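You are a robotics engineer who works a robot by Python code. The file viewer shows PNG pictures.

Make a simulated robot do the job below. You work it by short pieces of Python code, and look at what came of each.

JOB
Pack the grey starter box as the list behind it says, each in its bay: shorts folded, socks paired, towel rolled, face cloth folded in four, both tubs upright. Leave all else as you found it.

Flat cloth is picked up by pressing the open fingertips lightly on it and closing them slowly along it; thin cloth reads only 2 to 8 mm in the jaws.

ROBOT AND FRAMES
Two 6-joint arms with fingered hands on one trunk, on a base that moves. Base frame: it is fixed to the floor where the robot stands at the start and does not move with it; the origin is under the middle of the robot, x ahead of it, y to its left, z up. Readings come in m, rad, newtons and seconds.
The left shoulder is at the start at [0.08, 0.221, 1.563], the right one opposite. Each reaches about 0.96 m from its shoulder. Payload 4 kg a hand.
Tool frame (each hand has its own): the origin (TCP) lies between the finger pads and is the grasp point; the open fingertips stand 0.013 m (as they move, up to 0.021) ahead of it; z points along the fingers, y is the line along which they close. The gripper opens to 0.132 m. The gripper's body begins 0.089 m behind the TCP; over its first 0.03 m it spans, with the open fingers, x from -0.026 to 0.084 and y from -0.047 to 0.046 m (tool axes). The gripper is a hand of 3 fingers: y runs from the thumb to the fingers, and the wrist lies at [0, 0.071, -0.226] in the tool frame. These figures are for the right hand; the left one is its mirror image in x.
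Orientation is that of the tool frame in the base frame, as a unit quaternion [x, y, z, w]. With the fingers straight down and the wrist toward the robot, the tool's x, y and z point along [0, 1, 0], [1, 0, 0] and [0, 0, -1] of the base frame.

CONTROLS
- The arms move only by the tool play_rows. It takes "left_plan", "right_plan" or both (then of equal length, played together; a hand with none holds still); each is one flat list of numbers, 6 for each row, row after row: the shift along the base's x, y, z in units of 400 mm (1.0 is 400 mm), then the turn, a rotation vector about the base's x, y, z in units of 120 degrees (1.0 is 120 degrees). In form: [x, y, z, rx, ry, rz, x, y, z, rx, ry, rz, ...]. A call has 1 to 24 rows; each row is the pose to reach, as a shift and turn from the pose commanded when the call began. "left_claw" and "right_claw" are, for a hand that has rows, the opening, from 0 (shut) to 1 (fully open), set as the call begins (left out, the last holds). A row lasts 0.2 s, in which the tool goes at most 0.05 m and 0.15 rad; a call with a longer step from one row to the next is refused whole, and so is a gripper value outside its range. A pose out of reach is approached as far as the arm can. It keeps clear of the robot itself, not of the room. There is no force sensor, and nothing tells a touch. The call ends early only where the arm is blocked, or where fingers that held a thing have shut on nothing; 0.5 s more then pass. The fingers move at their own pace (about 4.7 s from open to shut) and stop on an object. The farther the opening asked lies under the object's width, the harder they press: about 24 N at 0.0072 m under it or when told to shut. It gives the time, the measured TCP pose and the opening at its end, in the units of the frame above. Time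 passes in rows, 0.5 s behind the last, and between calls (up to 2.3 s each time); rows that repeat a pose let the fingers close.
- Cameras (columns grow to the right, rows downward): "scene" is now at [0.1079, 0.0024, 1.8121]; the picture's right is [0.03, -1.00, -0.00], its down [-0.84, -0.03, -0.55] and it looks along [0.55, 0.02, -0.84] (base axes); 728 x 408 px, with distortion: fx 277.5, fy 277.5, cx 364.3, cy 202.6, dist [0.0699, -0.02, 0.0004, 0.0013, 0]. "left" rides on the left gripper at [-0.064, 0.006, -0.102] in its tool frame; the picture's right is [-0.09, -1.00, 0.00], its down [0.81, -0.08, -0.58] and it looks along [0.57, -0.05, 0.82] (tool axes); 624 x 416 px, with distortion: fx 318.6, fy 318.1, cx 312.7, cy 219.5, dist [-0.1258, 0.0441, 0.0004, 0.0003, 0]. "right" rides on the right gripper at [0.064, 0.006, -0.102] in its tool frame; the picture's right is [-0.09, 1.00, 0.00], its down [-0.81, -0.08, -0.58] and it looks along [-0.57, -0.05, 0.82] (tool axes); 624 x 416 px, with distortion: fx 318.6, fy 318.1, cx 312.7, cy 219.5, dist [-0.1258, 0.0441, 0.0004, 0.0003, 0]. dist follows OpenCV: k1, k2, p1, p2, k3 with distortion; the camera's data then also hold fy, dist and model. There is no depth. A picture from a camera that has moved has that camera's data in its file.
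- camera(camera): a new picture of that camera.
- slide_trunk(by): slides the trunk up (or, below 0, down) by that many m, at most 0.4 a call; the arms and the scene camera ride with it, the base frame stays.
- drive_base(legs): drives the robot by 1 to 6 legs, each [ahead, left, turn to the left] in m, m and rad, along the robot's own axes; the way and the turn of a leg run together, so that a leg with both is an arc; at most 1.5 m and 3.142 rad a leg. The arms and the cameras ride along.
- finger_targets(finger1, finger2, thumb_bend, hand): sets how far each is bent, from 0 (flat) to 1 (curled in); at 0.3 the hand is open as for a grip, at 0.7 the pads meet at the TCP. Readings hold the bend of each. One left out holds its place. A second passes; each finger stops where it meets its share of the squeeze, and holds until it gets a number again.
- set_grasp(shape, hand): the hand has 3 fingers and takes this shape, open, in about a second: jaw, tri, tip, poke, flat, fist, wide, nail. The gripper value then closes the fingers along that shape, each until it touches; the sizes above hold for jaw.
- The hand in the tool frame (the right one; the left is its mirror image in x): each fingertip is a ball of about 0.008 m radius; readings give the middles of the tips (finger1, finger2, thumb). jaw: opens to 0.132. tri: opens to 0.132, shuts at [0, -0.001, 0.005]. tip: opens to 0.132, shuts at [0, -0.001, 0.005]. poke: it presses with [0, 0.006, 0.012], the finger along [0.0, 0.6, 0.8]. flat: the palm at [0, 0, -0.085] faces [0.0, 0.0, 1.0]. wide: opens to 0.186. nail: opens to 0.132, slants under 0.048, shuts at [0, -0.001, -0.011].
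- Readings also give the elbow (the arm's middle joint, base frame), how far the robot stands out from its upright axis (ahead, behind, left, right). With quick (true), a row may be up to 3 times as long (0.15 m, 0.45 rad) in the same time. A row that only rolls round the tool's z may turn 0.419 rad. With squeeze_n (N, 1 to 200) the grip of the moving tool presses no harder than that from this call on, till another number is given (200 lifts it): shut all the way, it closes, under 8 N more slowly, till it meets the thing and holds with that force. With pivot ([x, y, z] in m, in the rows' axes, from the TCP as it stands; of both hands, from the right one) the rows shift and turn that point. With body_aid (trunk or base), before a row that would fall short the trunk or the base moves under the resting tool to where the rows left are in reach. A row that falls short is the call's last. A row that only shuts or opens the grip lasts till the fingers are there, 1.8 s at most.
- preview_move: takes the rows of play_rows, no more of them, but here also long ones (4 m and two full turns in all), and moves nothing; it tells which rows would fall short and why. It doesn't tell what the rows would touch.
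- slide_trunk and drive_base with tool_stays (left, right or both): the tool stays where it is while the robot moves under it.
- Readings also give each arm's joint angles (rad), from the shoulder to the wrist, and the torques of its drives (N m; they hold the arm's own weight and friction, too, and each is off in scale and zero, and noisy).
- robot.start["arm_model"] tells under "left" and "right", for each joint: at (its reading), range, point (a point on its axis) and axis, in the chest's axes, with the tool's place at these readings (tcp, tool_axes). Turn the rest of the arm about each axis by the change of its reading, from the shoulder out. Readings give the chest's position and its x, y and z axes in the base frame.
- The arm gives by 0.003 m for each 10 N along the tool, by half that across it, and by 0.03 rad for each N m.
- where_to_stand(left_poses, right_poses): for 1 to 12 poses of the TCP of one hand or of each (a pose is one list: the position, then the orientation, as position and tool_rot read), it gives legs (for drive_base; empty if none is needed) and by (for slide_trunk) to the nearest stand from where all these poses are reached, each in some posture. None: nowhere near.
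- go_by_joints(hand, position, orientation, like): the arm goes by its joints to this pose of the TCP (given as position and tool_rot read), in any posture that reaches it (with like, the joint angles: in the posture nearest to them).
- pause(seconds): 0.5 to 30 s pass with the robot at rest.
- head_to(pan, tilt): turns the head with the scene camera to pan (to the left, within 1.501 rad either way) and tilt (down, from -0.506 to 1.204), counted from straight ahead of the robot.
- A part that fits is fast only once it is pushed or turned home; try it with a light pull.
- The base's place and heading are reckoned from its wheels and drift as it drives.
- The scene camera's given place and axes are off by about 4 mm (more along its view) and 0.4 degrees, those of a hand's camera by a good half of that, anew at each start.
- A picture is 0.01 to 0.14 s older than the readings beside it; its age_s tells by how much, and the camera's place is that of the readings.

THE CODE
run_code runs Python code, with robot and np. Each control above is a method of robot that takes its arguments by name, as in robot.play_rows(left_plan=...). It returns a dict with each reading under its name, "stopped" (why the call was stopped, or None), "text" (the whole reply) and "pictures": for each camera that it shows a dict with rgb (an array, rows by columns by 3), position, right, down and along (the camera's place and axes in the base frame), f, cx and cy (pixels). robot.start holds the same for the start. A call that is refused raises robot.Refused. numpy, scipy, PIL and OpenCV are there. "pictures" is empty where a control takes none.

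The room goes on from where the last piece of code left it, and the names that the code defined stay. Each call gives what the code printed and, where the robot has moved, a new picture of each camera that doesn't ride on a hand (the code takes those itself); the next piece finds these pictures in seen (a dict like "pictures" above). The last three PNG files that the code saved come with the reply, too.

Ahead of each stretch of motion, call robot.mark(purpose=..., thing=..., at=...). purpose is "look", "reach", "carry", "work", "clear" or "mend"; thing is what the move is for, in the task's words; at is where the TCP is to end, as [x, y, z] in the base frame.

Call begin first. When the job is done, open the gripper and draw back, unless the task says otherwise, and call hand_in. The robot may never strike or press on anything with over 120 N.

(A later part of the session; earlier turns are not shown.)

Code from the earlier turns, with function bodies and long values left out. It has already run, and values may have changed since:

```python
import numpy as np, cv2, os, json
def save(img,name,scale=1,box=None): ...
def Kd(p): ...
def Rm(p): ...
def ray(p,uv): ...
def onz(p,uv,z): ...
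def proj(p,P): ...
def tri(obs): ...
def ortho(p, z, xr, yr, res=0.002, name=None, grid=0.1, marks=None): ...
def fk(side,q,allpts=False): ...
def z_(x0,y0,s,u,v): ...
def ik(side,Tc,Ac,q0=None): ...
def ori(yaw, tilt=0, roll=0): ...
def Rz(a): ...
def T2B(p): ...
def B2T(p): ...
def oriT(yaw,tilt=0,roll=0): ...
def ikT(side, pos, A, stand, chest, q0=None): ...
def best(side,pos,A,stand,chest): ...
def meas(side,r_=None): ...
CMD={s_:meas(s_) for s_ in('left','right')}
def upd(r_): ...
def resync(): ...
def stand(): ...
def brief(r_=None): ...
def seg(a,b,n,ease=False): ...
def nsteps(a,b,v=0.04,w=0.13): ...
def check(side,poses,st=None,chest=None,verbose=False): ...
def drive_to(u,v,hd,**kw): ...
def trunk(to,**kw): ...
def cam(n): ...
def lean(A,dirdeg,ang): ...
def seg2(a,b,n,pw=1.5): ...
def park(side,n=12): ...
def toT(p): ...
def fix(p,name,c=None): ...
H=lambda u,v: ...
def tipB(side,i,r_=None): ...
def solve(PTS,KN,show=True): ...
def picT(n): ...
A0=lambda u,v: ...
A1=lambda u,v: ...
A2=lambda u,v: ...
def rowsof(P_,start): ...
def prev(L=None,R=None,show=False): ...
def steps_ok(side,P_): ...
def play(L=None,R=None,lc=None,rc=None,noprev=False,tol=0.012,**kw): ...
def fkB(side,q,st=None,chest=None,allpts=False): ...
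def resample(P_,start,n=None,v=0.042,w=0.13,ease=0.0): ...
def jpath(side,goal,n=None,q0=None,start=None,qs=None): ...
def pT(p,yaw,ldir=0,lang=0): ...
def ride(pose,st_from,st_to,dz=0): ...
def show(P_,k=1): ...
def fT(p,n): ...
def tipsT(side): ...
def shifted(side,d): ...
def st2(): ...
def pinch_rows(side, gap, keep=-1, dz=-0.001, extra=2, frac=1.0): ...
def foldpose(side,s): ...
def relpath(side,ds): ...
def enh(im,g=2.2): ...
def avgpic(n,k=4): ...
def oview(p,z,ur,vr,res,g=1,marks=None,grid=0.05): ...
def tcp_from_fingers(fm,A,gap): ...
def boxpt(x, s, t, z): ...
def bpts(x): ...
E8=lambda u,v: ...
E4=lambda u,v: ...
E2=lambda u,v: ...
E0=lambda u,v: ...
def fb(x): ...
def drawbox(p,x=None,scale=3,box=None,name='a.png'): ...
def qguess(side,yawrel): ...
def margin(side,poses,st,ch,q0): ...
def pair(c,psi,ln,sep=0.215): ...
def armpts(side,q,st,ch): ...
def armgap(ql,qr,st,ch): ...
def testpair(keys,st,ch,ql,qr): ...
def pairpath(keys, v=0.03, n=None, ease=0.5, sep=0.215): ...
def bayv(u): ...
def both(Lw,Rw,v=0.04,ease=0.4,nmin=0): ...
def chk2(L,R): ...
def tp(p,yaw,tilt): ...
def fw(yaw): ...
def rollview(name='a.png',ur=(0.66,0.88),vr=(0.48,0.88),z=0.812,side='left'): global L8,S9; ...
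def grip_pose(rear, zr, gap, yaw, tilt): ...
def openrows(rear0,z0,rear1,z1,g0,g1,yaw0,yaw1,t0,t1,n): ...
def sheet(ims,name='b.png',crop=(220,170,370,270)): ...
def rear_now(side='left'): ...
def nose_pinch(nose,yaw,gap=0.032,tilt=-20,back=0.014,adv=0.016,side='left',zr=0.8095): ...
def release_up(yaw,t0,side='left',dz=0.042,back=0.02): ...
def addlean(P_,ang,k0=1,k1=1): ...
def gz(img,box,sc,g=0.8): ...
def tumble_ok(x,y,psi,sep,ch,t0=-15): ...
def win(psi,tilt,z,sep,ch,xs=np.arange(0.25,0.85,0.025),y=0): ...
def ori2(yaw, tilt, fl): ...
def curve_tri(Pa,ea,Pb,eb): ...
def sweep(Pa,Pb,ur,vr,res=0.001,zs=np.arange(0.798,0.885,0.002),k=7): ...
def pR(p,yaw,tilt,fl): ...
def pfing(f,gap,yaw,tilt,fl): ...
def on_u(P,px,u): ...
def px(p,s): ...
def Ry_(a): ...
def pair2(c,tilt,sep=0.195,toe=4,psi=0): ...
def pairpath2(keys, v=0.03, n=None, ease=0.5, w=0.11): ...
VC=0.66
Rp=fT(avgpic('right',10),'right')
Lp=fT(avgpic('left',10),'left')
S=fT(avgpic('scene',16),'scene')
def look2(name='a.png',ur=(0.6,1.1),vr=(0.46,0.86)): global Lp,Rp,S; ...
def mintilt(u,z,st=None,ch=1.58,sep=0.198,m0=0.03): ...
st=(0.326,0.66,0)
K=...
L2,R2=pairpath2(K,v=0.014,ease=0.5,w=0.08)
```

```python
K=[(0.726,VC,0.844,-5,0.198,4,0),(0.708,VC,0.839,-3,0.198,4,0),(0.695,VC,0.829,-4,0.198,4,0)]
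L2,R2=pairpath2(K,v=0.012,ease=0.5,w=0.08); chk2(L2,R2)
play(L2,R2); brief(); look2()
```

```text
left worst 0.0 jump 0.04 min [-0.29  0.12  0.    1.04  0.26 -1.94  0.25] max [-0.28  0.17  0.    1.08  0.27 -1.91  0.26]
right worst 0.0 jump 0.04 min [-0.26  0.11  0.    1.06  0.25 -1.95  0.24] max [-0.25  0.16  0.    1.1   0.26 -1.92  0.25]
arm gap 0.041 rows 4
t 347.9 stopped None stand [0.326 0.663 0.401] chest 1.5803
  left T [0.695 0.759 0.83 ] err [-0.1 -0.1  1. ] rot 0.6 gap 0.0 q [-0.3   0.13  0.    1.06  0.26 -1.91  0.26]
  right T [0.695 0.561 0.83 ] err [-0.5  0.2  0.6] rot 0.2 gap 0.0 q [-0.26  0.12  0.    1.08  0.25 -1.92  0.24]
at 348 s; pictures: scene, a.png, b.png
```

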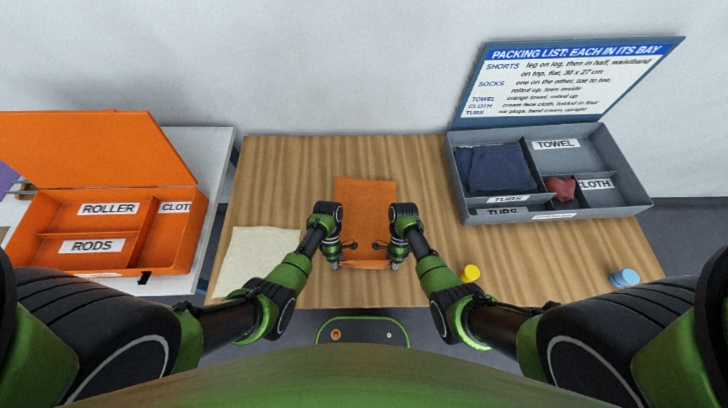

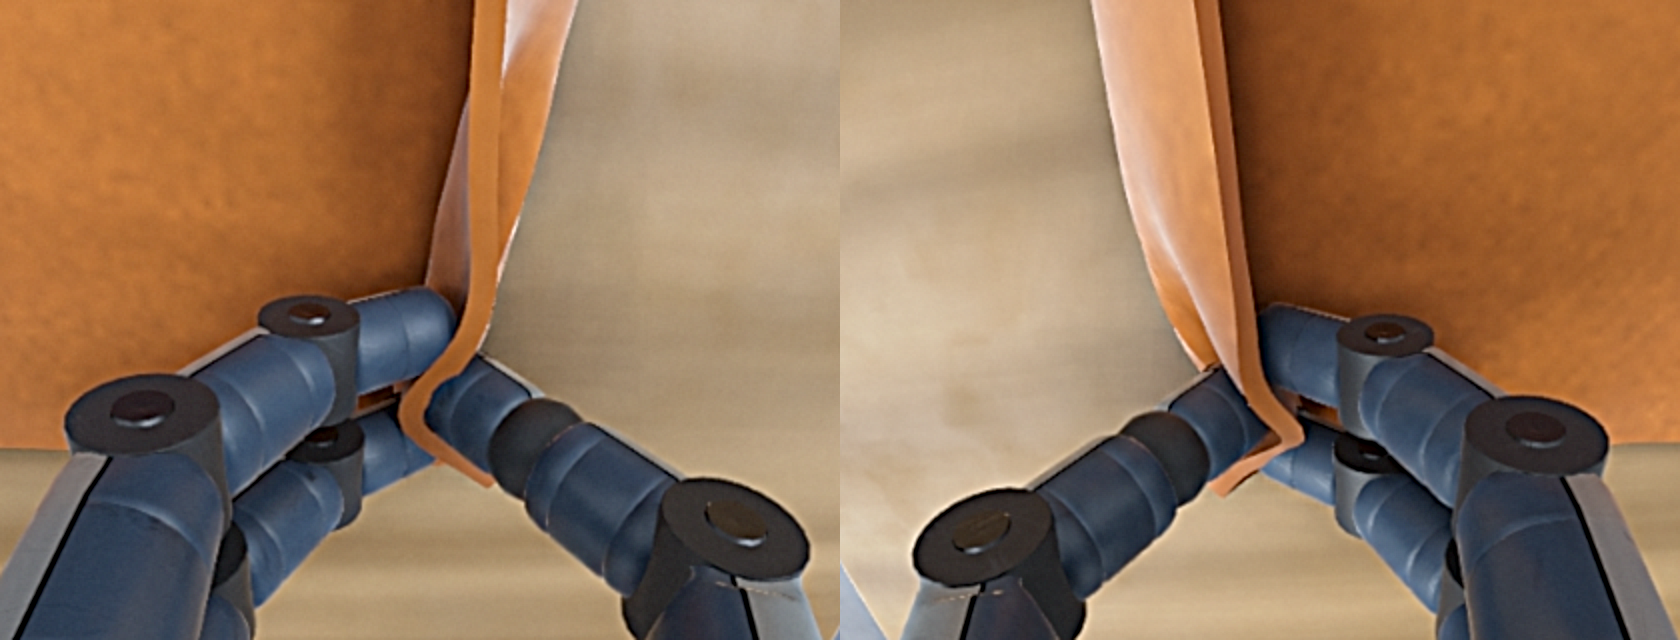

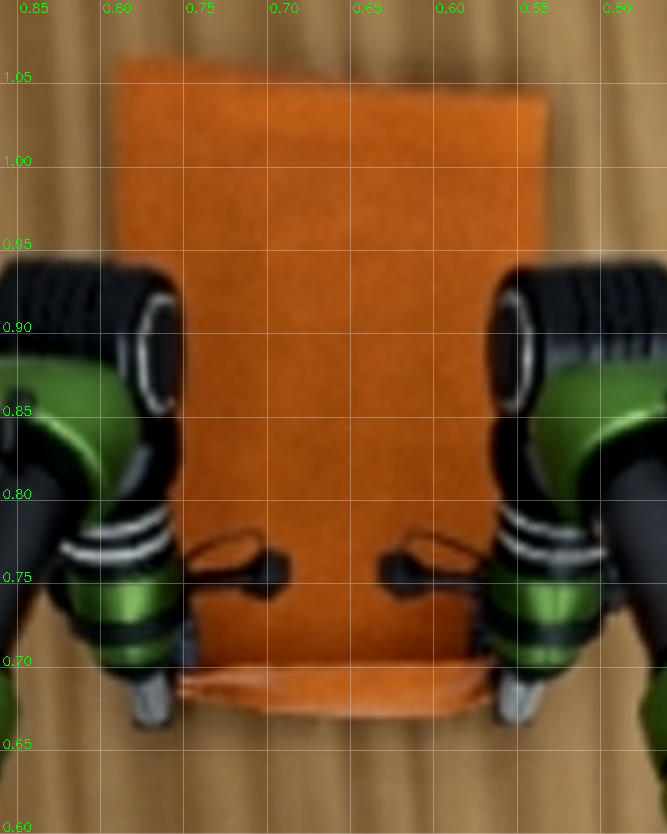

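```python
def pair_tip(u,z,gap,tilt,which='f',vc=None,sep=0.198,toe=4,psi=0):
    # pose pair with the fingertips' (f) or thumb tip's (t) middle at (u,z)
    t=np.radians(tilt); y=(gap/2+0.008)*(1 if which=='f' else -1); zz=0.0058 if which=='f' else 0.005
    du=y*np.cos(t)+zz*np.sin(t); dz=y*np.sin(t)-zz*np.cos(t)
    return pair2([u-du,VC if vc is None else vc,z-dz],tilt,sep,toe,psi)
def unzip(P): return [p[0] for p in P],[p[1] for p in P]
print(tipsT('left'),tipsT('right'))
P=[pair_tip(u,z,g,t,'t') for u,z,g,t in [(0.6895,0.825,0.001,-4),(0.691,0.825,0.006,-4),(0.693,0.825,0.0115,-4),(0.695,0.825,0.017,-4),(0.696,0.825,0.0226,-4),(0.692,0.826,0.028,-2),(0.686,0.832,0.032,1),(0.681,0.843,0.032,5),(0.672,0.853,0.032,10),(0.66,0.856,0.032,15)]]
L2,R2=unzip(P); chk2(L2,R2)
play(L2,R2,lc=0.032/0.132,rc=0.032/0.132); brief(); look2(); print(tipsT('left'),tipsT('right'))
```

```text
[array([0.698, 0.746, 0.826]), array([0.697, 0.77 , 0.823]), array([0.688, 0.759, 0.828])] [array([0.701, 0.573, 0.823]), array([0.7  , 0.549, 0.823]), array([0.691, 0.562, 0.827])]
left worst 0.0 jump 0.15 min [-0.38 -0.17  0.    0.97  0.21 -1.91  0.24] max [-0.28  0.19  0.    1.55  0.27 -1.78  0.34]
right worst 0.0 jump 0.15 min [-0.34 -0.18  0.    0.99  0.2  -1.92  0.22] max [-0.25  0.17  0.    1.57  0.25 -1.78  0.32]
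arm gap 0.041 rows 10
t 350.5 stopped None stand [0.326 0.663 0.401] chest 1.5803
  left T [0.682 0.759 0.869] err [-0.2  0.3  1.5] rot 0.4 gap 0.0321 q [-0.38 -0.16  0.    1.55  0.21 -1.77  0.34]
  right T [0.682 0.561 0.868] err [0.2 0.  1. ] rot 0.3 gap 0.0336 q [-0.34 -0.18  0.    1.56  0.2  -1.77  0.31]
[array([0.706, 0.747, 0.871]), array([0.706, 0.771, 0.869]), array([0.659, 0.759, 0.857])] [array([0.706, 0.573, 0.87 ]), array([0.707, 0.55 , 0.869]), array([0.659, 0.561, 0.858])]
at 350 s; pictures: scene, a.png, b.png
```

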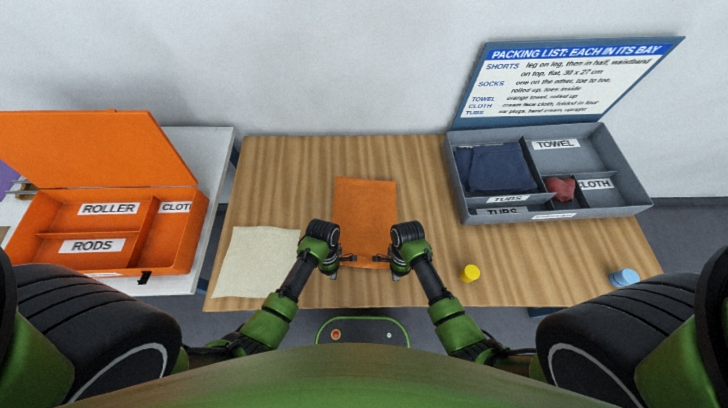

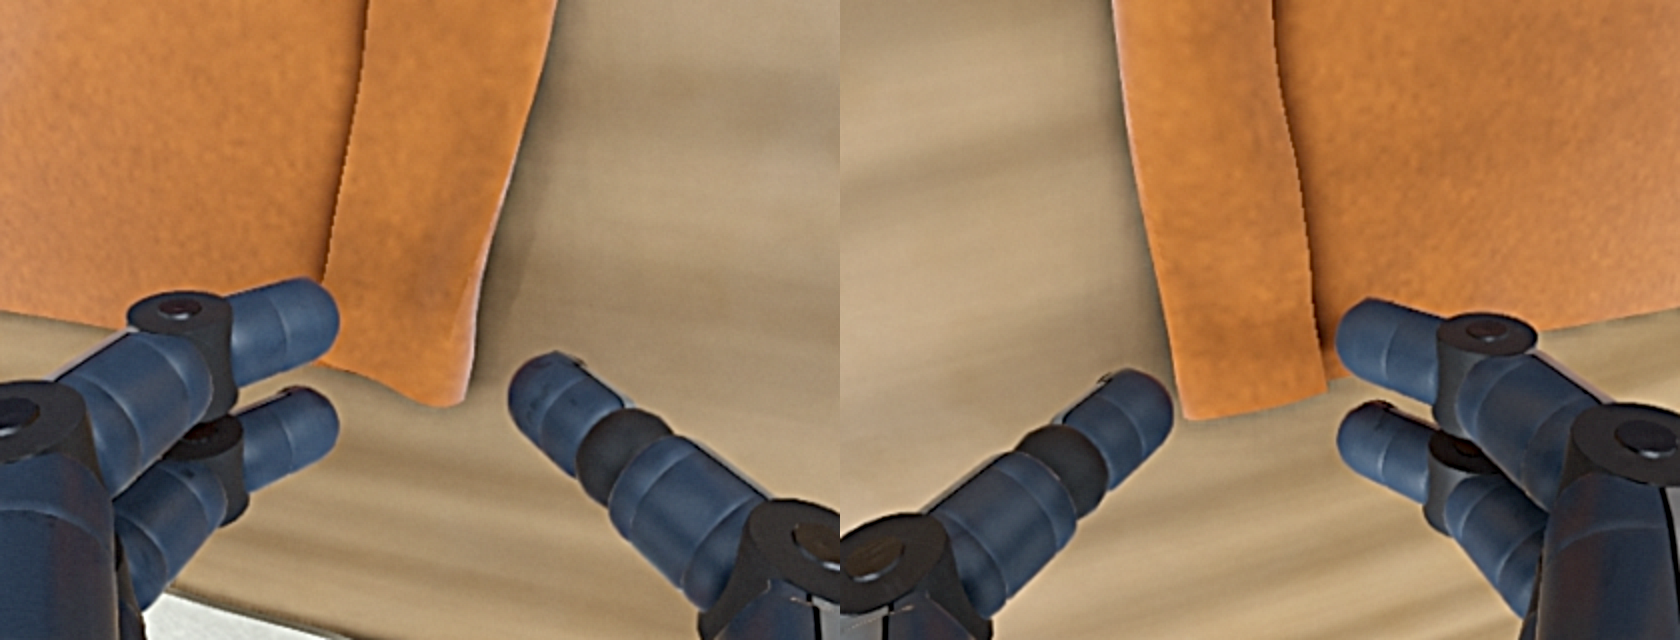

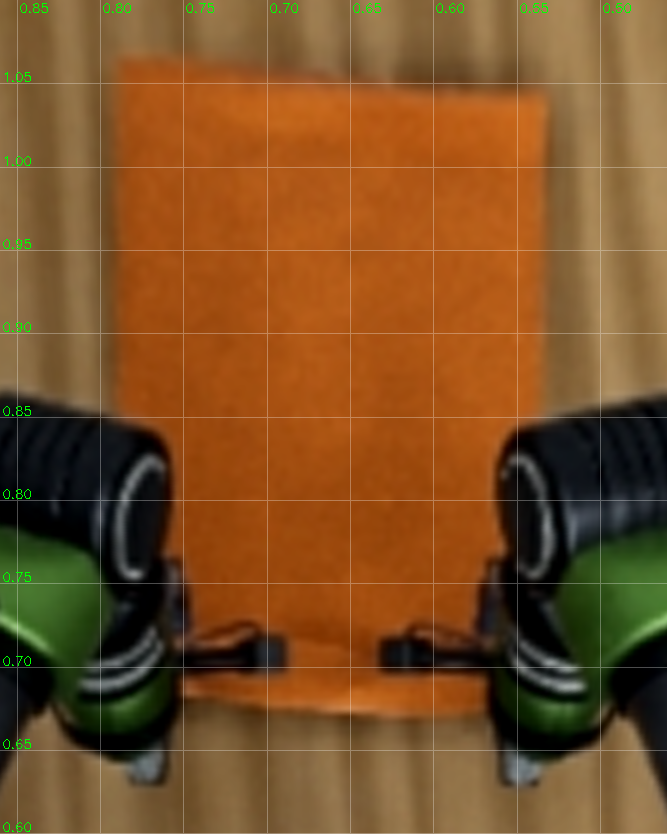

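```python
def handmap(z=0.812,ur=(0.64,0.78),name='a.png',vl=(0.69,0.82),vr_=(0.50,0.63)):
    a=oview(Lp,z,ur,vl,0.0002,1.0,marks=tipsT('left'),grid=0.02); b=oview(Rp,z,ur,vr_,0.0002,1.0,marks=tipsT('right'),grid=0.02)
    save(np.hstack([a,b]),name)
handmap()
```

```text
at 350 s; pictures: a.png
```

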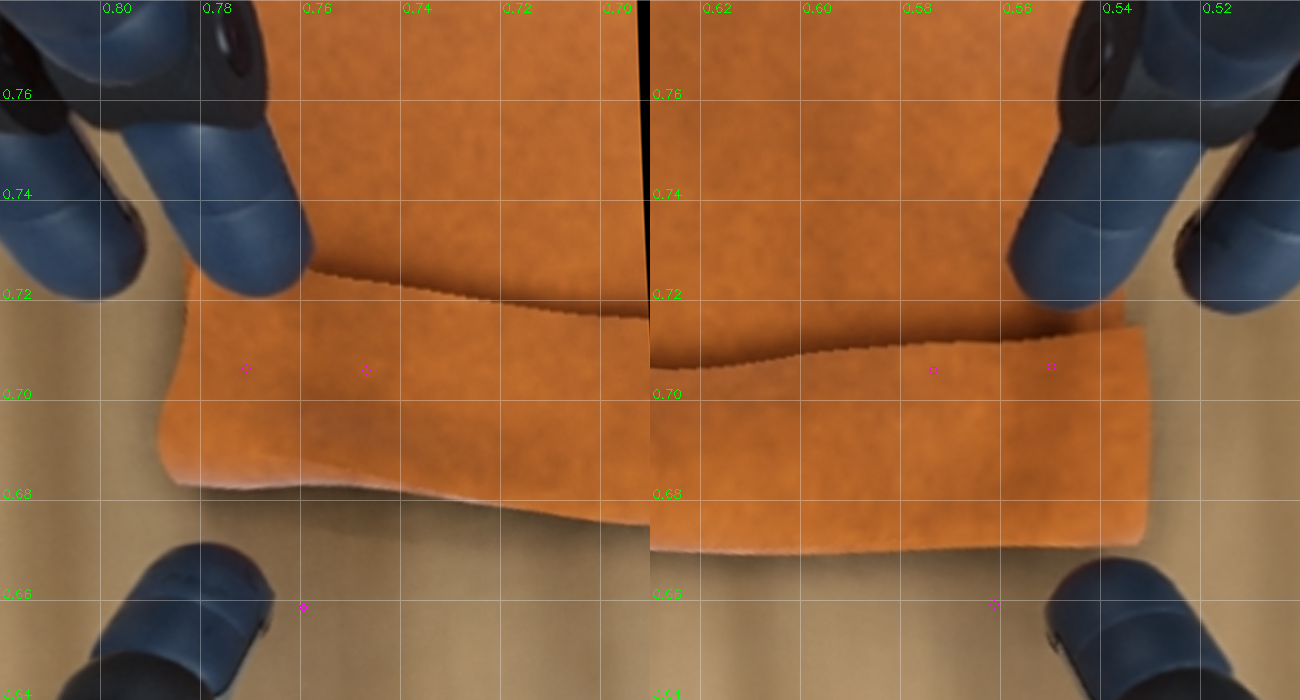

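```python
def tf_pose(side,T,F,v,toe=4,yaw=0):
    # T,F: (u,z) of thumb tip and fingertips' middle
    T=np.array(T,float);F=np.array(F,float); d=F-T; t=np.arctan2(d[1],d[0]); m=(T+F)/2-0.0054*np.array([np.sin(t),-np.cos(t)])
    p_,A=tp([m[0],v,m[1]],yaw,np.degrees(t)); return (p_,A@Ry_(-toe if side=='left' else toe))
def tf_rows(rows,nl,nr,vl=0.759,vr=0.561):
    return [tf_pose('left',(nl+a,b),(nl+c,d),vl) for a,b,c,d in rows],[tf_pose('right',(nr+a,b),(nr+c,d),vr) for a,b,c,d in rows]
def gapof(r): return np.hypot(r[2]-r[0],r[3]-r[1])-0.016
NL,NR=0.683,0.671
app=[(-0.018,0.835,0.026,0.845),(-0.014,0.816,0.030,0.8235),(-0.013,0.8085,0.031,0.815)]
La,Ra=tf_rows(app,NL,NR); La=resample(La,CMD['left'],n=6,v=0.014,ease=0.5); Ra=resample(Ra,CMD['right'],n=len(La),v=0.014,ease=0.5)
c1=[(-0.0095,0.8085,0.031,0.815),(-0.006,0.8085,0.031,0.815)]
c2=[(-0.002,0.813,0.030,0.815),(0.001,0.8175,0.029,0.8155)]
c3=[(0.006,0.8185,0.028,0.816),(0.011,0.8185,0.027,0.817),(0.014,0.8185,0.026,0.818),(0.014,0.8185,0.026,0.818)]
print([round(gapof(r),4) for r in app+c1+c2+c3])
Lb,Rb=tf_rows(c1+c2+c3,NL,NR); chk2(La+Lb,Ra+Rb); print(steps_ok('left',La+Lb))
g=gapof(app[-1])/0.132
play(La,Ra,lc=g,rc=g); print(tipsT('left'),tipsT('right')); look2()
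```

```text
[np.float64(0.0291), np.float64(0.0286), np.float64(0.0285), np.float64(0.025), np.float64(0.0216), np.float64(0.0161), np.float64(0.0121), np.float64(0.0061), np.float64(0.0001), np.float64(-0.004), np.float64(-0.004)]
left worst 0.0 jump 0.15 min [-0.37 -0.16  0.    0.93  0.21 -1.9   0.24] max [-0.28  0.19  0.    1.52  0.27 -1.71  0.33]
right worst 0.0 jump 0.14 min [-0.34 -0.18  0.    1.01  0.21 -1.92  0.24] max [-0.26  0.14  0.    1.54  0.26 -1.71  0.32]
arm gap 0.041 rows 14
(np.float64(0.01058894426157473), 0.13372627478124766)
[array([0.714, 0.747, 0.818]), array([0.714, 0.771, 0.817]), array([0.668, 0.759, 0.812])] [array([0.702, 0.573, 0.817]), array([0.701, 0.55 , 0.815]), array([0.657, 0.561, 0.811])]
at 352 s; pictures: scene, a.png, b.png
```

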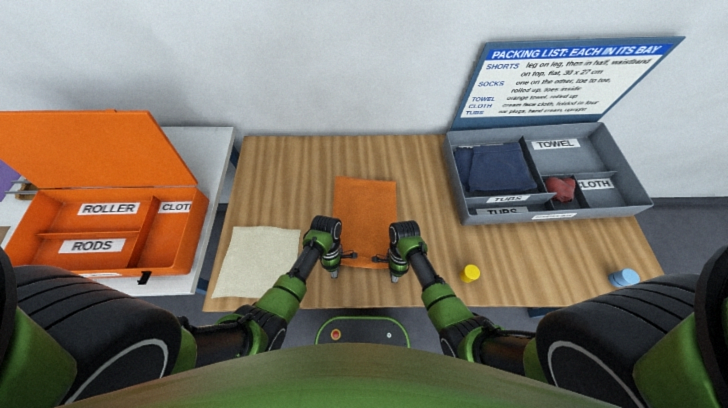

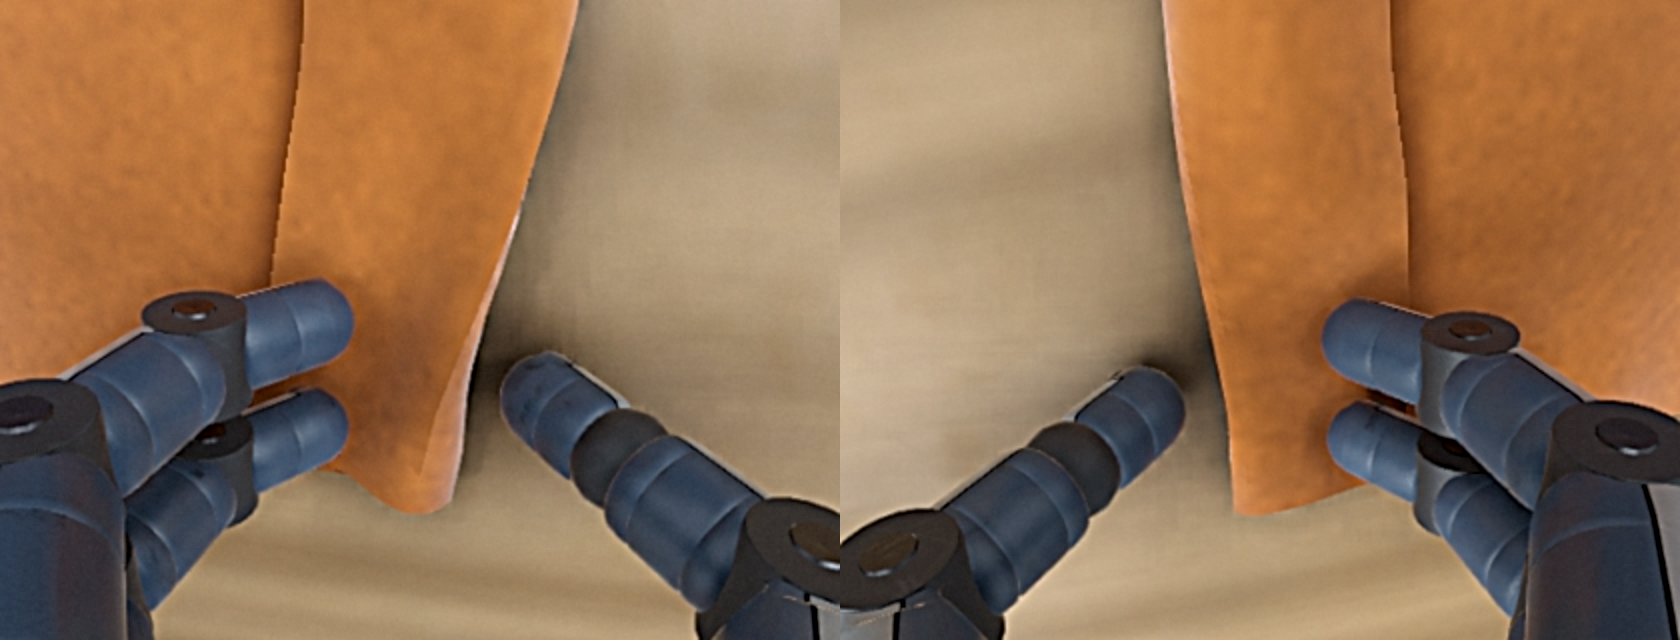

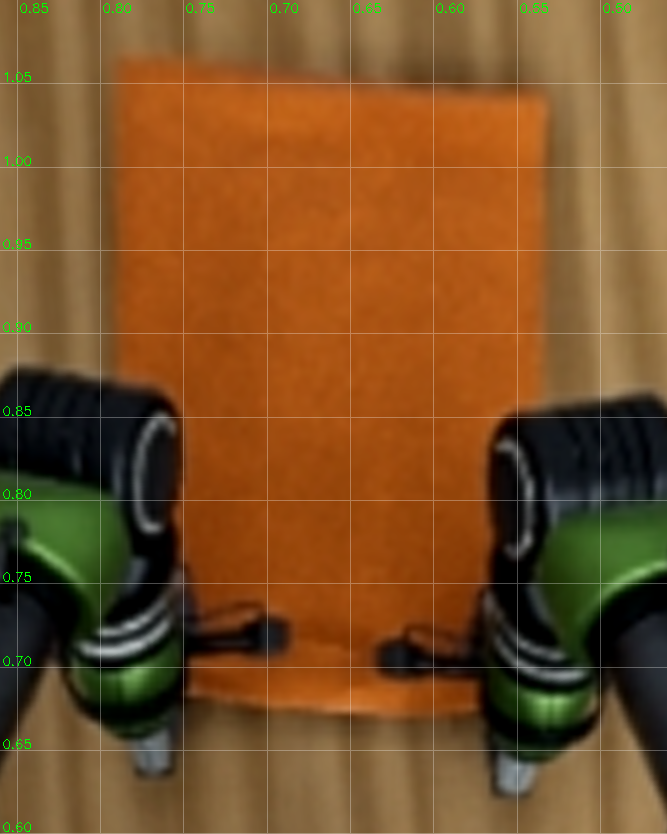

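```python
c1=[(-0.0095,0.8075,0.031,0.814),(-0.0055,0.8075,0.031,0.8135)]
c2=[(-0.0015,0.812,0.030,0.8135),(0.0015,0.8165,0.029,0.8145)]
L1,R1=tf_rows(c1,NL,NR); g=gapof(c1[-1])/0.132; play(L1,R1,lc=g,rc=g)
L1,R1=tf_rows(c2,NL,NR); g=0.0122/0.132; play(L1,R1,lc=g,rc=g); print(tipsT('left'),tipsT('right')); look2()
```

```text
[array([0.708, 0.747, 0.818]), array([0.709, 0.771, 0.817]), array([0.688, 0.759, 0.82 ])] [array([0.698, 0.574, 0.817]), array([0.698, 0.55 , 0.817]), array([0.672, 0.562, 0.819])]
at 355 s; pictures: scene, a.png, b.png
```

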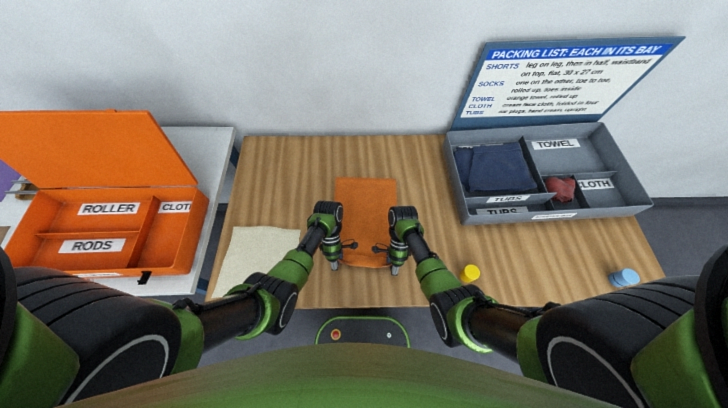

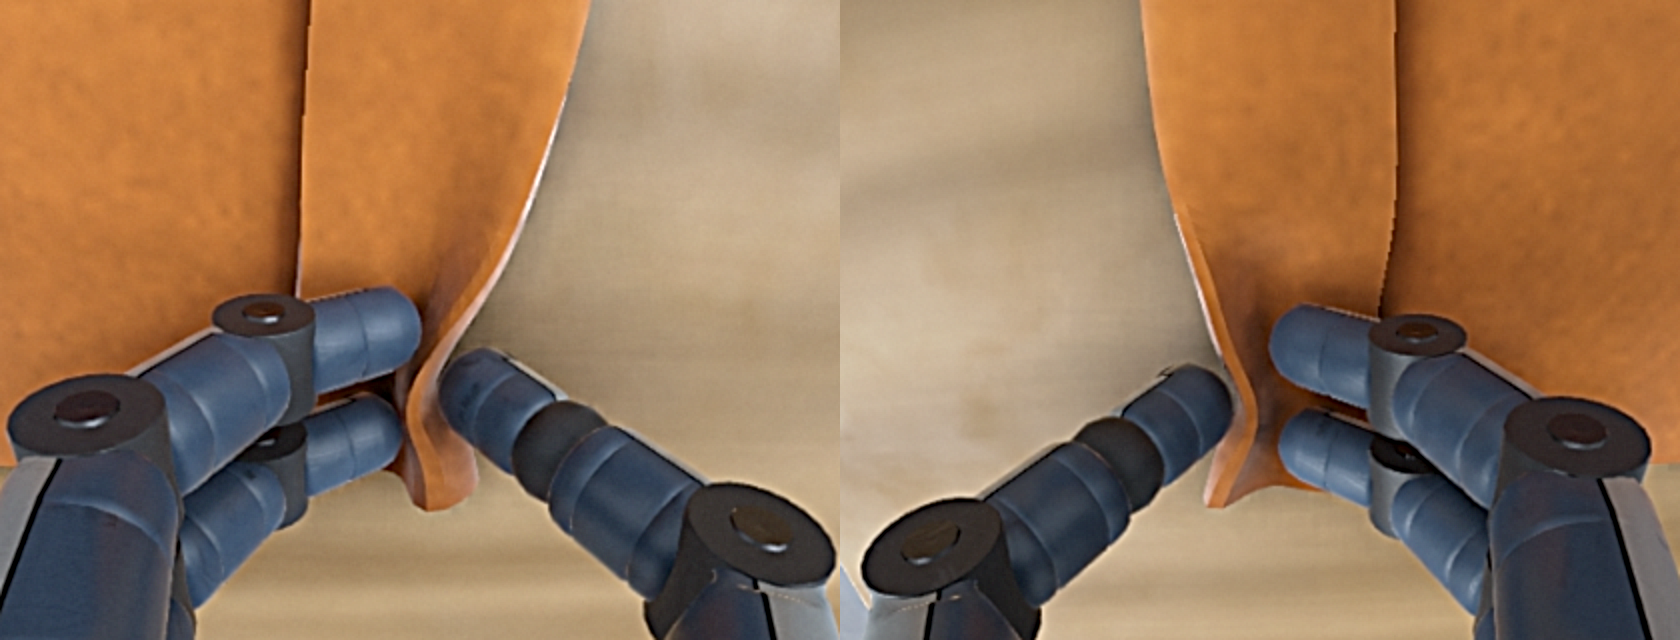

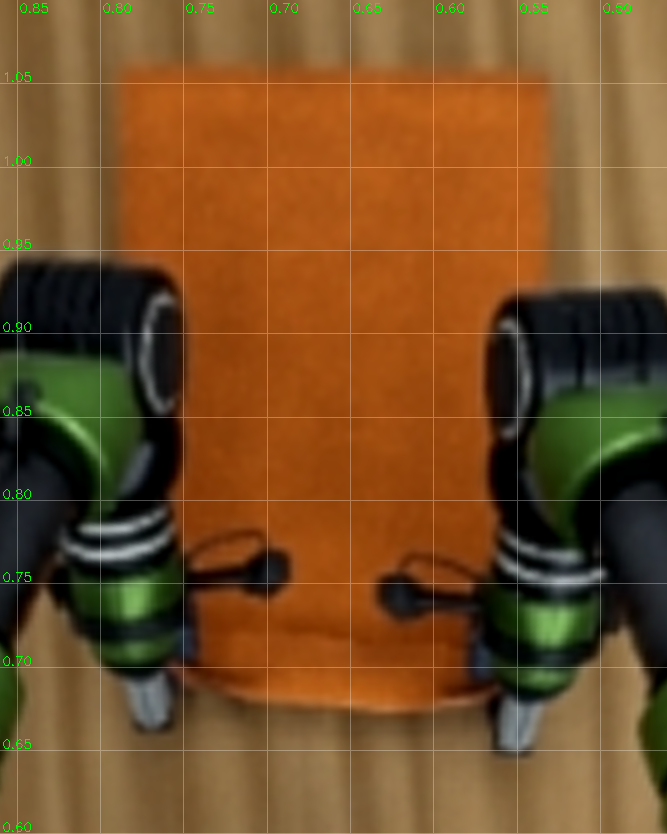

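```python
c3=[(0.006,0.815,0.028,0.8145),(0.011,0.814,0.027,0.8145),(0.014,0.814,0.026,0.8148),(0.014,0.814,0.026,0.8148)]
L1,R1=tf_rows(c3,NL,NR); play(L1,R1,lc=0,rc=0); print(tipsT('left'),tipsT('right')); brief(); look2()
```

```text
[array([0.709, 0.747, 0.82 ]), array([0.711, 0.771, 0.818]), array([0.695, 0.759, 0.819])] [array([0.699, 0.573, 0.819]), array([0.699, 0.55 , 0.817]), array([0.684, 0.562, 0.819])]
t 356.9 stopped None stand [0.326 0.663 0.401] chest 1.5803
  left T [0.702 0.759 0.821] err [-0.6  0.2  1.4] rot 0.3 gap 0.0076 q [-0.31  0.06  0.    1.14  0.23 -1.79  0.26]
  right T [0.691 0.561 0.82 ] err [0.3 0.4 0. ] rot 0.3 gap 0.0084 q [-0.29  0.02  0.    1.19  0.23 -1.8   0.25]
at 357 s; pictures: scene, a.png, b.png
```

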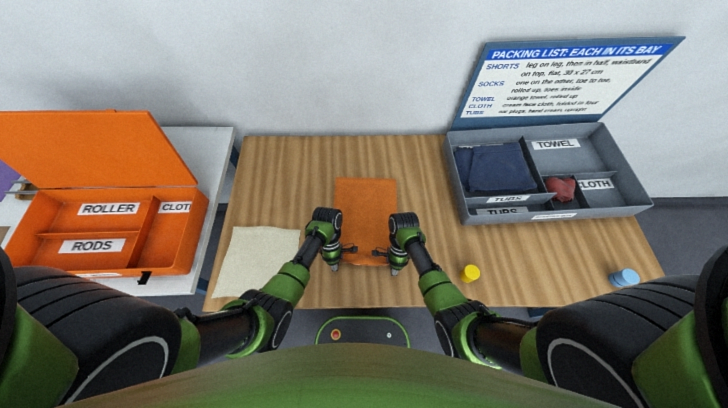

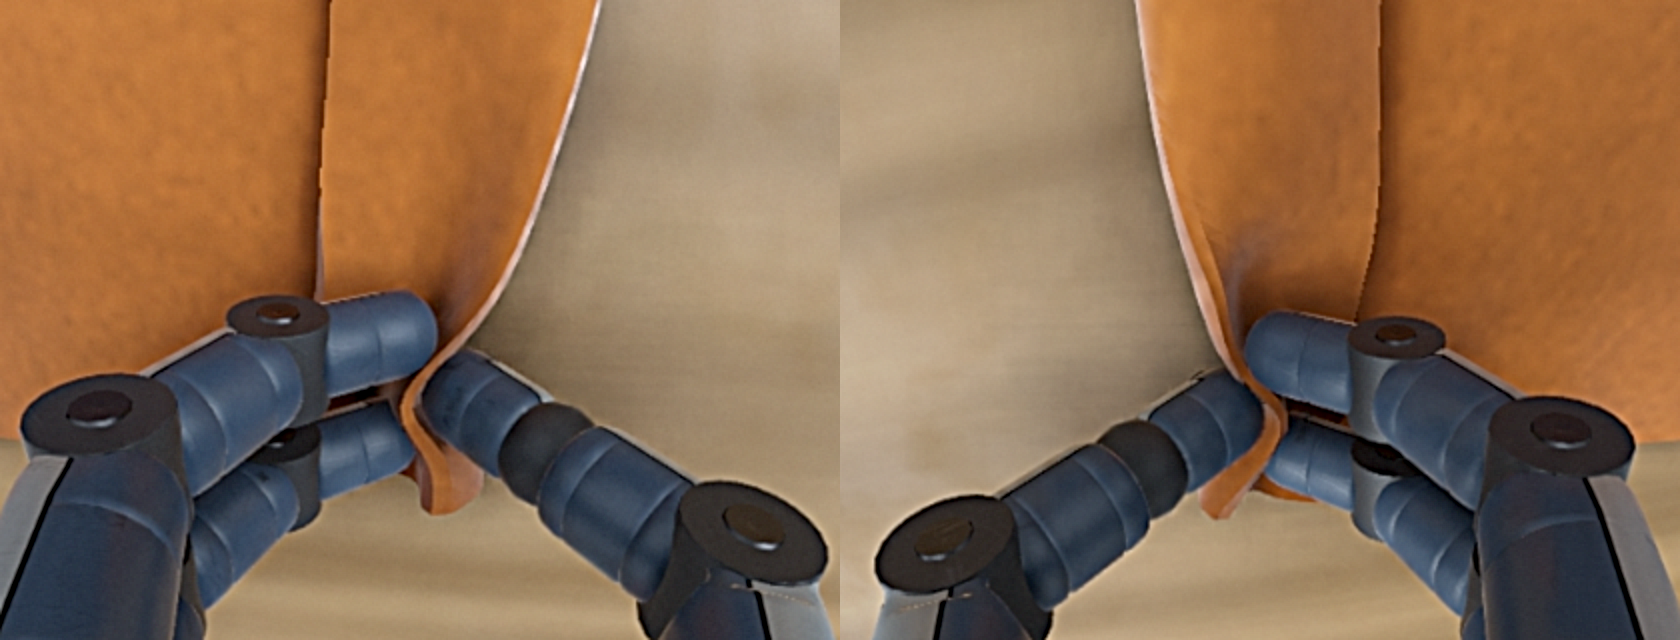

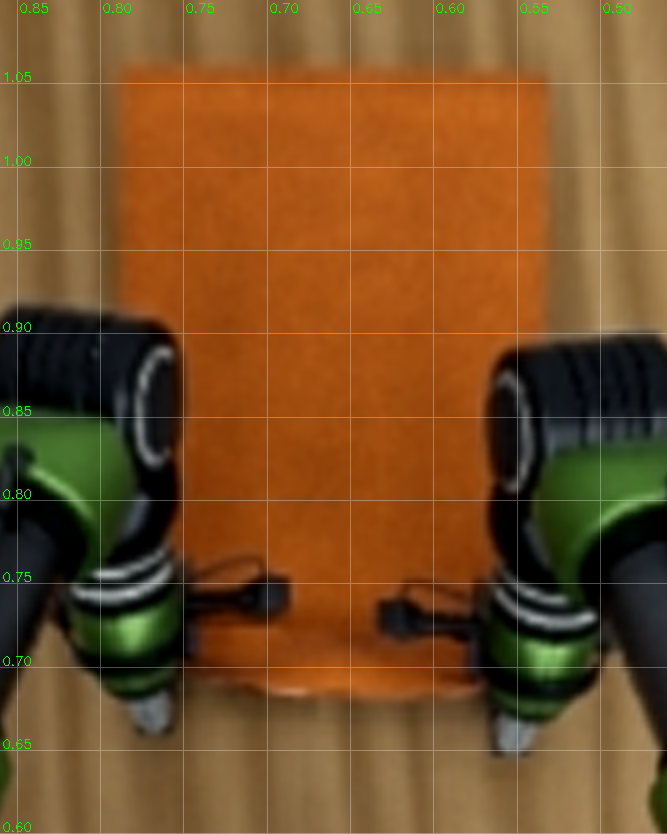

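```python
def two(keys,v=0.012,ease=0.5,n=None,w=0.09):
    # keys: (uL,zL,uR,zR,tilt,vL,vR), from the commanded poses
    def one(side,u,z,t,vv): p_,A=tp([u,vv,z],0,t); return (p_,A@Ry_(-4 if side=='left' else 4))
    Lw=[one('left',k[0],k[1],k[4],k[5]) for k in keys]; Rw=[one('right',k[2],k[3],k[4],k[6]) for k in keys]
    n=max(n or 0,len(resample(Lw,CMD['left'],v=v,w=w,ease=ease)),len(resample(Rw,CMD['right'],v=v,w=w,ease=ease)))
    return resample(Lw,CMD['left'],n=n,v=v,w=w,ease=ease),resample(Rw,CMD['right'],n=n,v=v,w=w,ease=ease)
L1,R1=two([(0.706,0.833,0.695,0.833,3,0.7595,0.5605),(0.718,0.845,0.708,0.846,1,0.76,0.56),(0.735,0.846,0.727,0.847,-4,0.76,0.56)],v=0.011)
chk2(L1,R1); play(L1,R1); brief(); look2()
```

```text
left worst 0.0 jump 0.08 min [-0.31  0.06  0.    0.98  0.24 -1.94  0.24] max [-0.27  0.22  0.    1.18  0.25 -1.82  0.27]
right worst 0.0 jump 0.08 min [-0.29  0.01  0.    1.05  0.23 -1.96  0.23] max [-0.24  0.18  0.    1.23  0.24 -1.83  0.26]
arm gap 0.042 rows 6
t 358.6 stopped None stand [0.326 0.663 0.401] chest 1.5803
  left T [0.735 0.76  0.847] err [-0.5 -0.1  1.2] rot 0.2 gap 0.0076 q [-0.27  0.23  0.    0.99  0.25 -1.94  0.24]
  right T [0.727 0.56  0.847] err [-0.  -0.   0.1] rot 0.3 gap 0.0084 q [-0.24  0.18  0.    1.04  0.24 -1.96  0.22]
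at 359 s; pictures: scene, a.png, b.png
```

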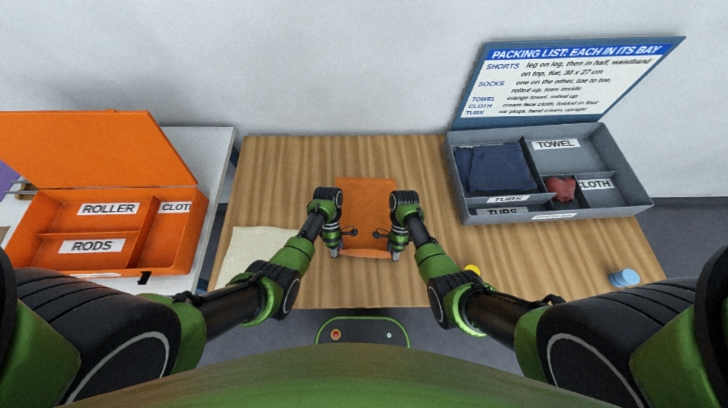

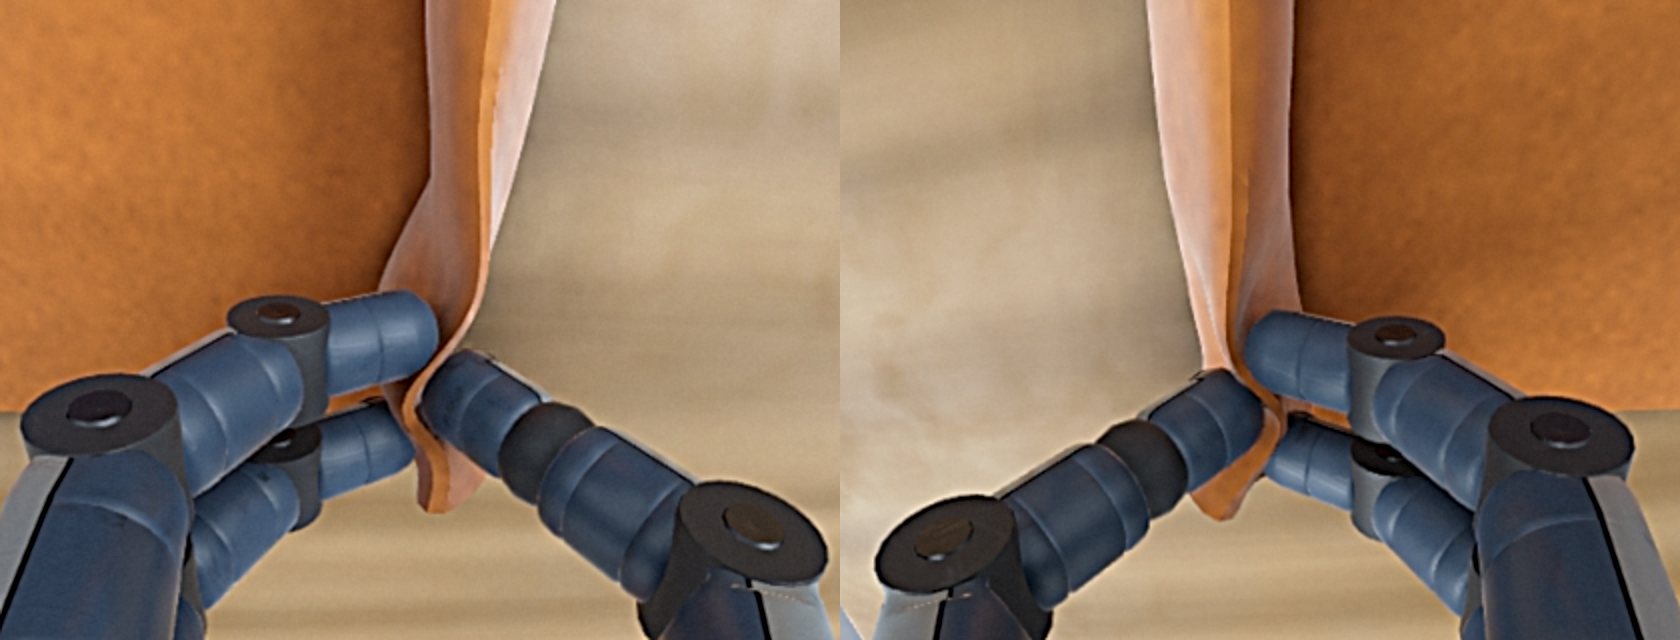

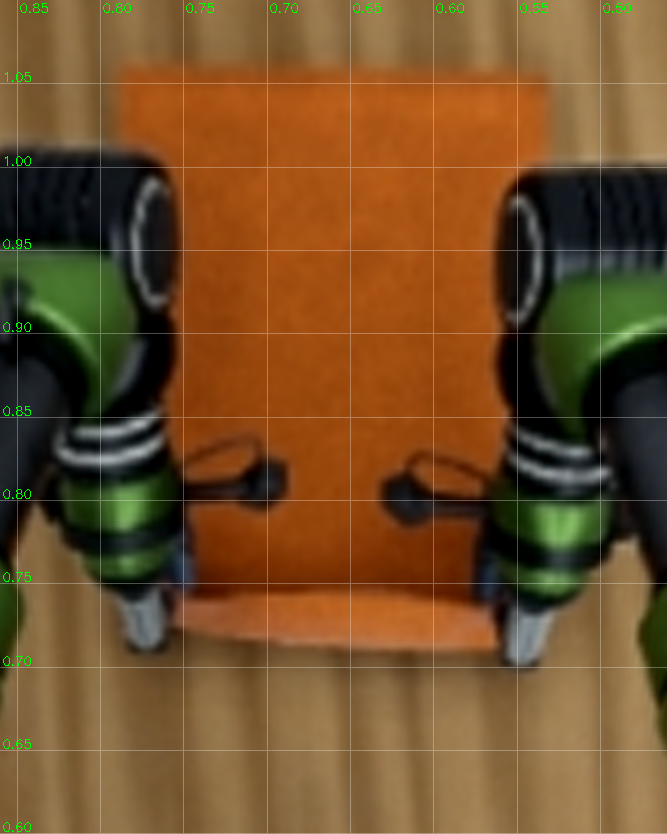

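```python
L1,R1=two([(0.751,0.843,0.745,0.844,-7,0.7595,0.5605),(0.759,0.829,0.753,0.829,-9,0.759,0.561)],v=0.009)
chk2(L1,R1); play(L1,R1); brief(); look2()
```

```text
left worst 0.0 jump 0.11 min [-0.26  0.25  0.    0.48  0.24 -1.94  0.17] max [-0.24  0.48  0.    0.94  0.25 -1.8   0.23]
right worst 0.0 jump 0.1 min [-0.24  0.2   0.    0.6   0.23 -1.96  0.17] max [-0.22  0.42  0.    1.01  0.24 -1.85  0.23]
arm gap 0.041 rows 6
t 361.3 stopped None stand [0.326 0.663 0.401] chest 1.5803
  left T [0.758 0.76  0.83 ] err [-0.6  0.9  1.3] rot 0.3 gap 0.0073 q [-0.24  0.47  0.    0.52  0.24 -1.81  0.18]
  right T [0.753 0.561 0.83 ] err [0.1 0.2 0.5] rot 0.5 gap 0.0084 q [-0.22  0.41  0.    0.62  0.23 -1.85  0.16]
at 361 s; pictures: scene, a.png, b.png
```

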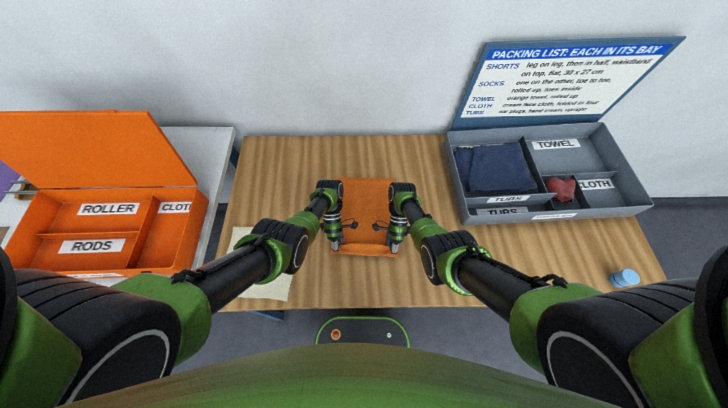

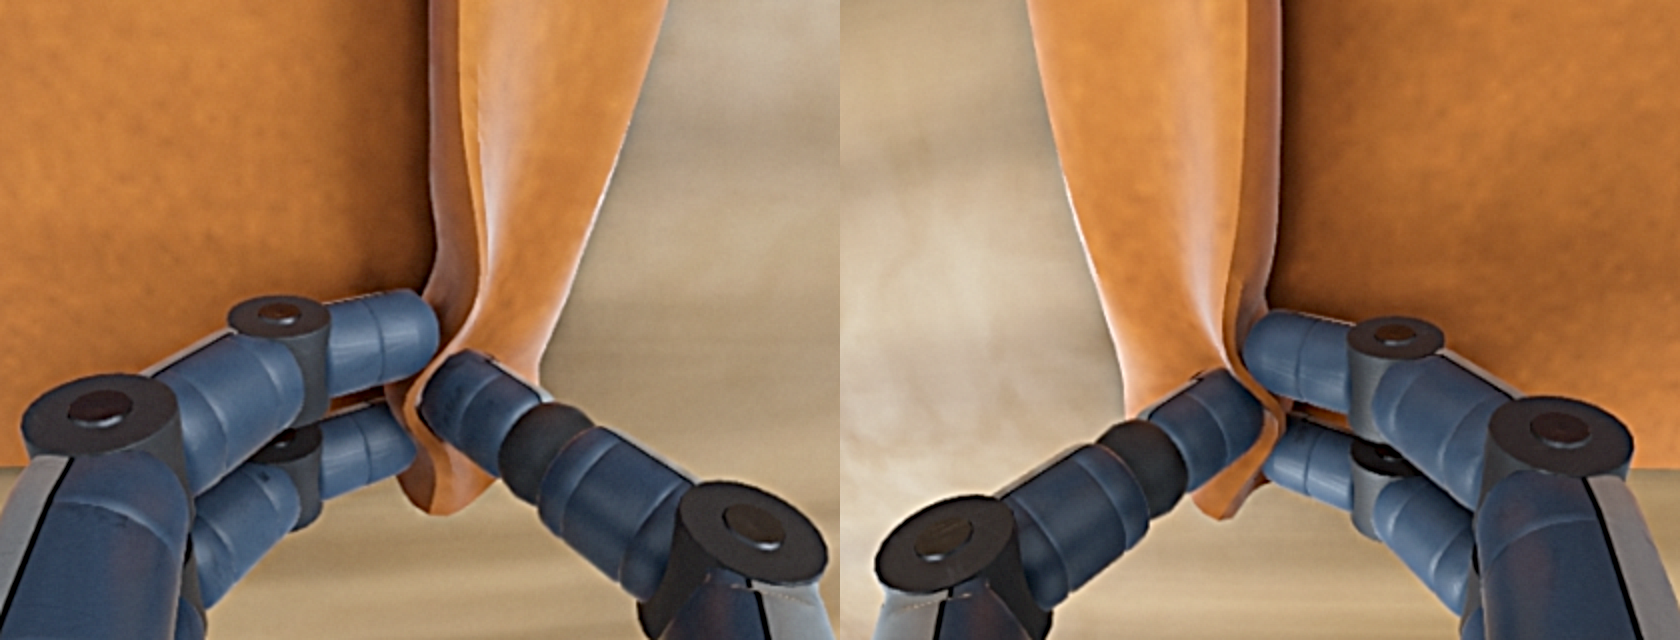

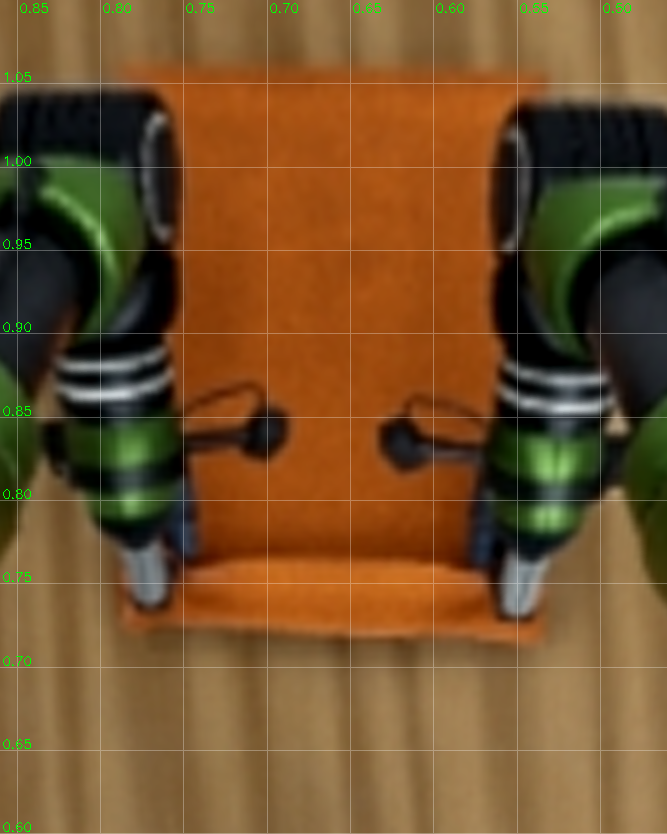

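```python
def th_pose(side,u,z,gap,tilt,v,toe=4):
    t=np.radians(tilt); y=-(gap/2+0.008); zz=0.005
    p_,A=tp([u-(y*np.cos(t)+zz*np.sin(t)),v,z-(y*np.sin(t)-zz*np.cos(t))],0,tilt); return (p_,A@Ry_(-toe if side=='left' else toe))
def release2(t0,nl,nr,gap=0.034,g0=0.004,push=0.005,vl=0.759,vr=0.561,zh=0.85,tmin=-9):
    out=[]
    for side,n_,v in(('left',nl,vl),('right',nr,vr)):
        T=tipsT(side)[2]; u0,z0=T[0],T[2]-0.001
        rows=[(u0+push*0.3,z0,g0,max(tmin,t0+1)),(u0+push*0.7,z0,g0+0.0056,max(tmin,t0+2.5)),(u0+push,z0+0.001,g0+0.0112,max(tmin,t0+4)),(u0+push,z0+0.003,g0+0.0168,max(tmin,t0+6)),(u0+push*0.5,z0+0.009,g0+0.0224,max(tmin+2,t0+9))]
        ue=n_-0.017
        for k,h in((0.15,0.018),(0.4,0.023),(0.7,0.024),(0.92,0.022),(1,0.02)):
            rows.append((u0+(ue-u0)*k,max(z0+h,0),gap,t0+9+(13-t0-9)*k))
        out.append([th_pose(side,*r,v) for r in rows])
    return out
L1,R1=release2(-9,0.725,0.717); chk2(L1,R1); print(steps_ok('left',L1))
play(L1,R1,lc=0.034/0.132,rc=0.034/0.132); brief(); look2(); handmap(0.814,(0.68,0.82),'c.png')
```

```text
left worst 0.0 jump 0.15 min [-0.32 -0.02  0.    0.56  0.2  -1.88  0.18] max [-0.24  0.45  0.    1.37  0.24 -1.79  0.28]
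right worst 0.0 jump 0.14 min [-0.29 -0.05  0.    0.64  0.19 -1.9   0.17] max [-0.22  0.4   0.    1.41  0.23 -1.8   0.27]
arm gap 0.041 rows 10
(np.float64(0.013594595295507548), 0.06806784082777885)
t 363.8 stopped None stand [0.326 0.663 0.401] chest 1.5803
  left T [0.73  0.76  0.861] err [-1.   0.7  1.8] rot 0.5 gap 0.034 q [-0.32 -0.01  0.    1.38  0.19 -1.79  0.29]
  right T [0.724 0.561 0.861] err [ 0.6 -0.2  1.1] rot 0.2 gap 0.0344 q [-0.29 -0.04  0.    1.41  0.19 -1.8   0.26]
at 364 s; pictures: scene, a.png, b.png, c.png
```

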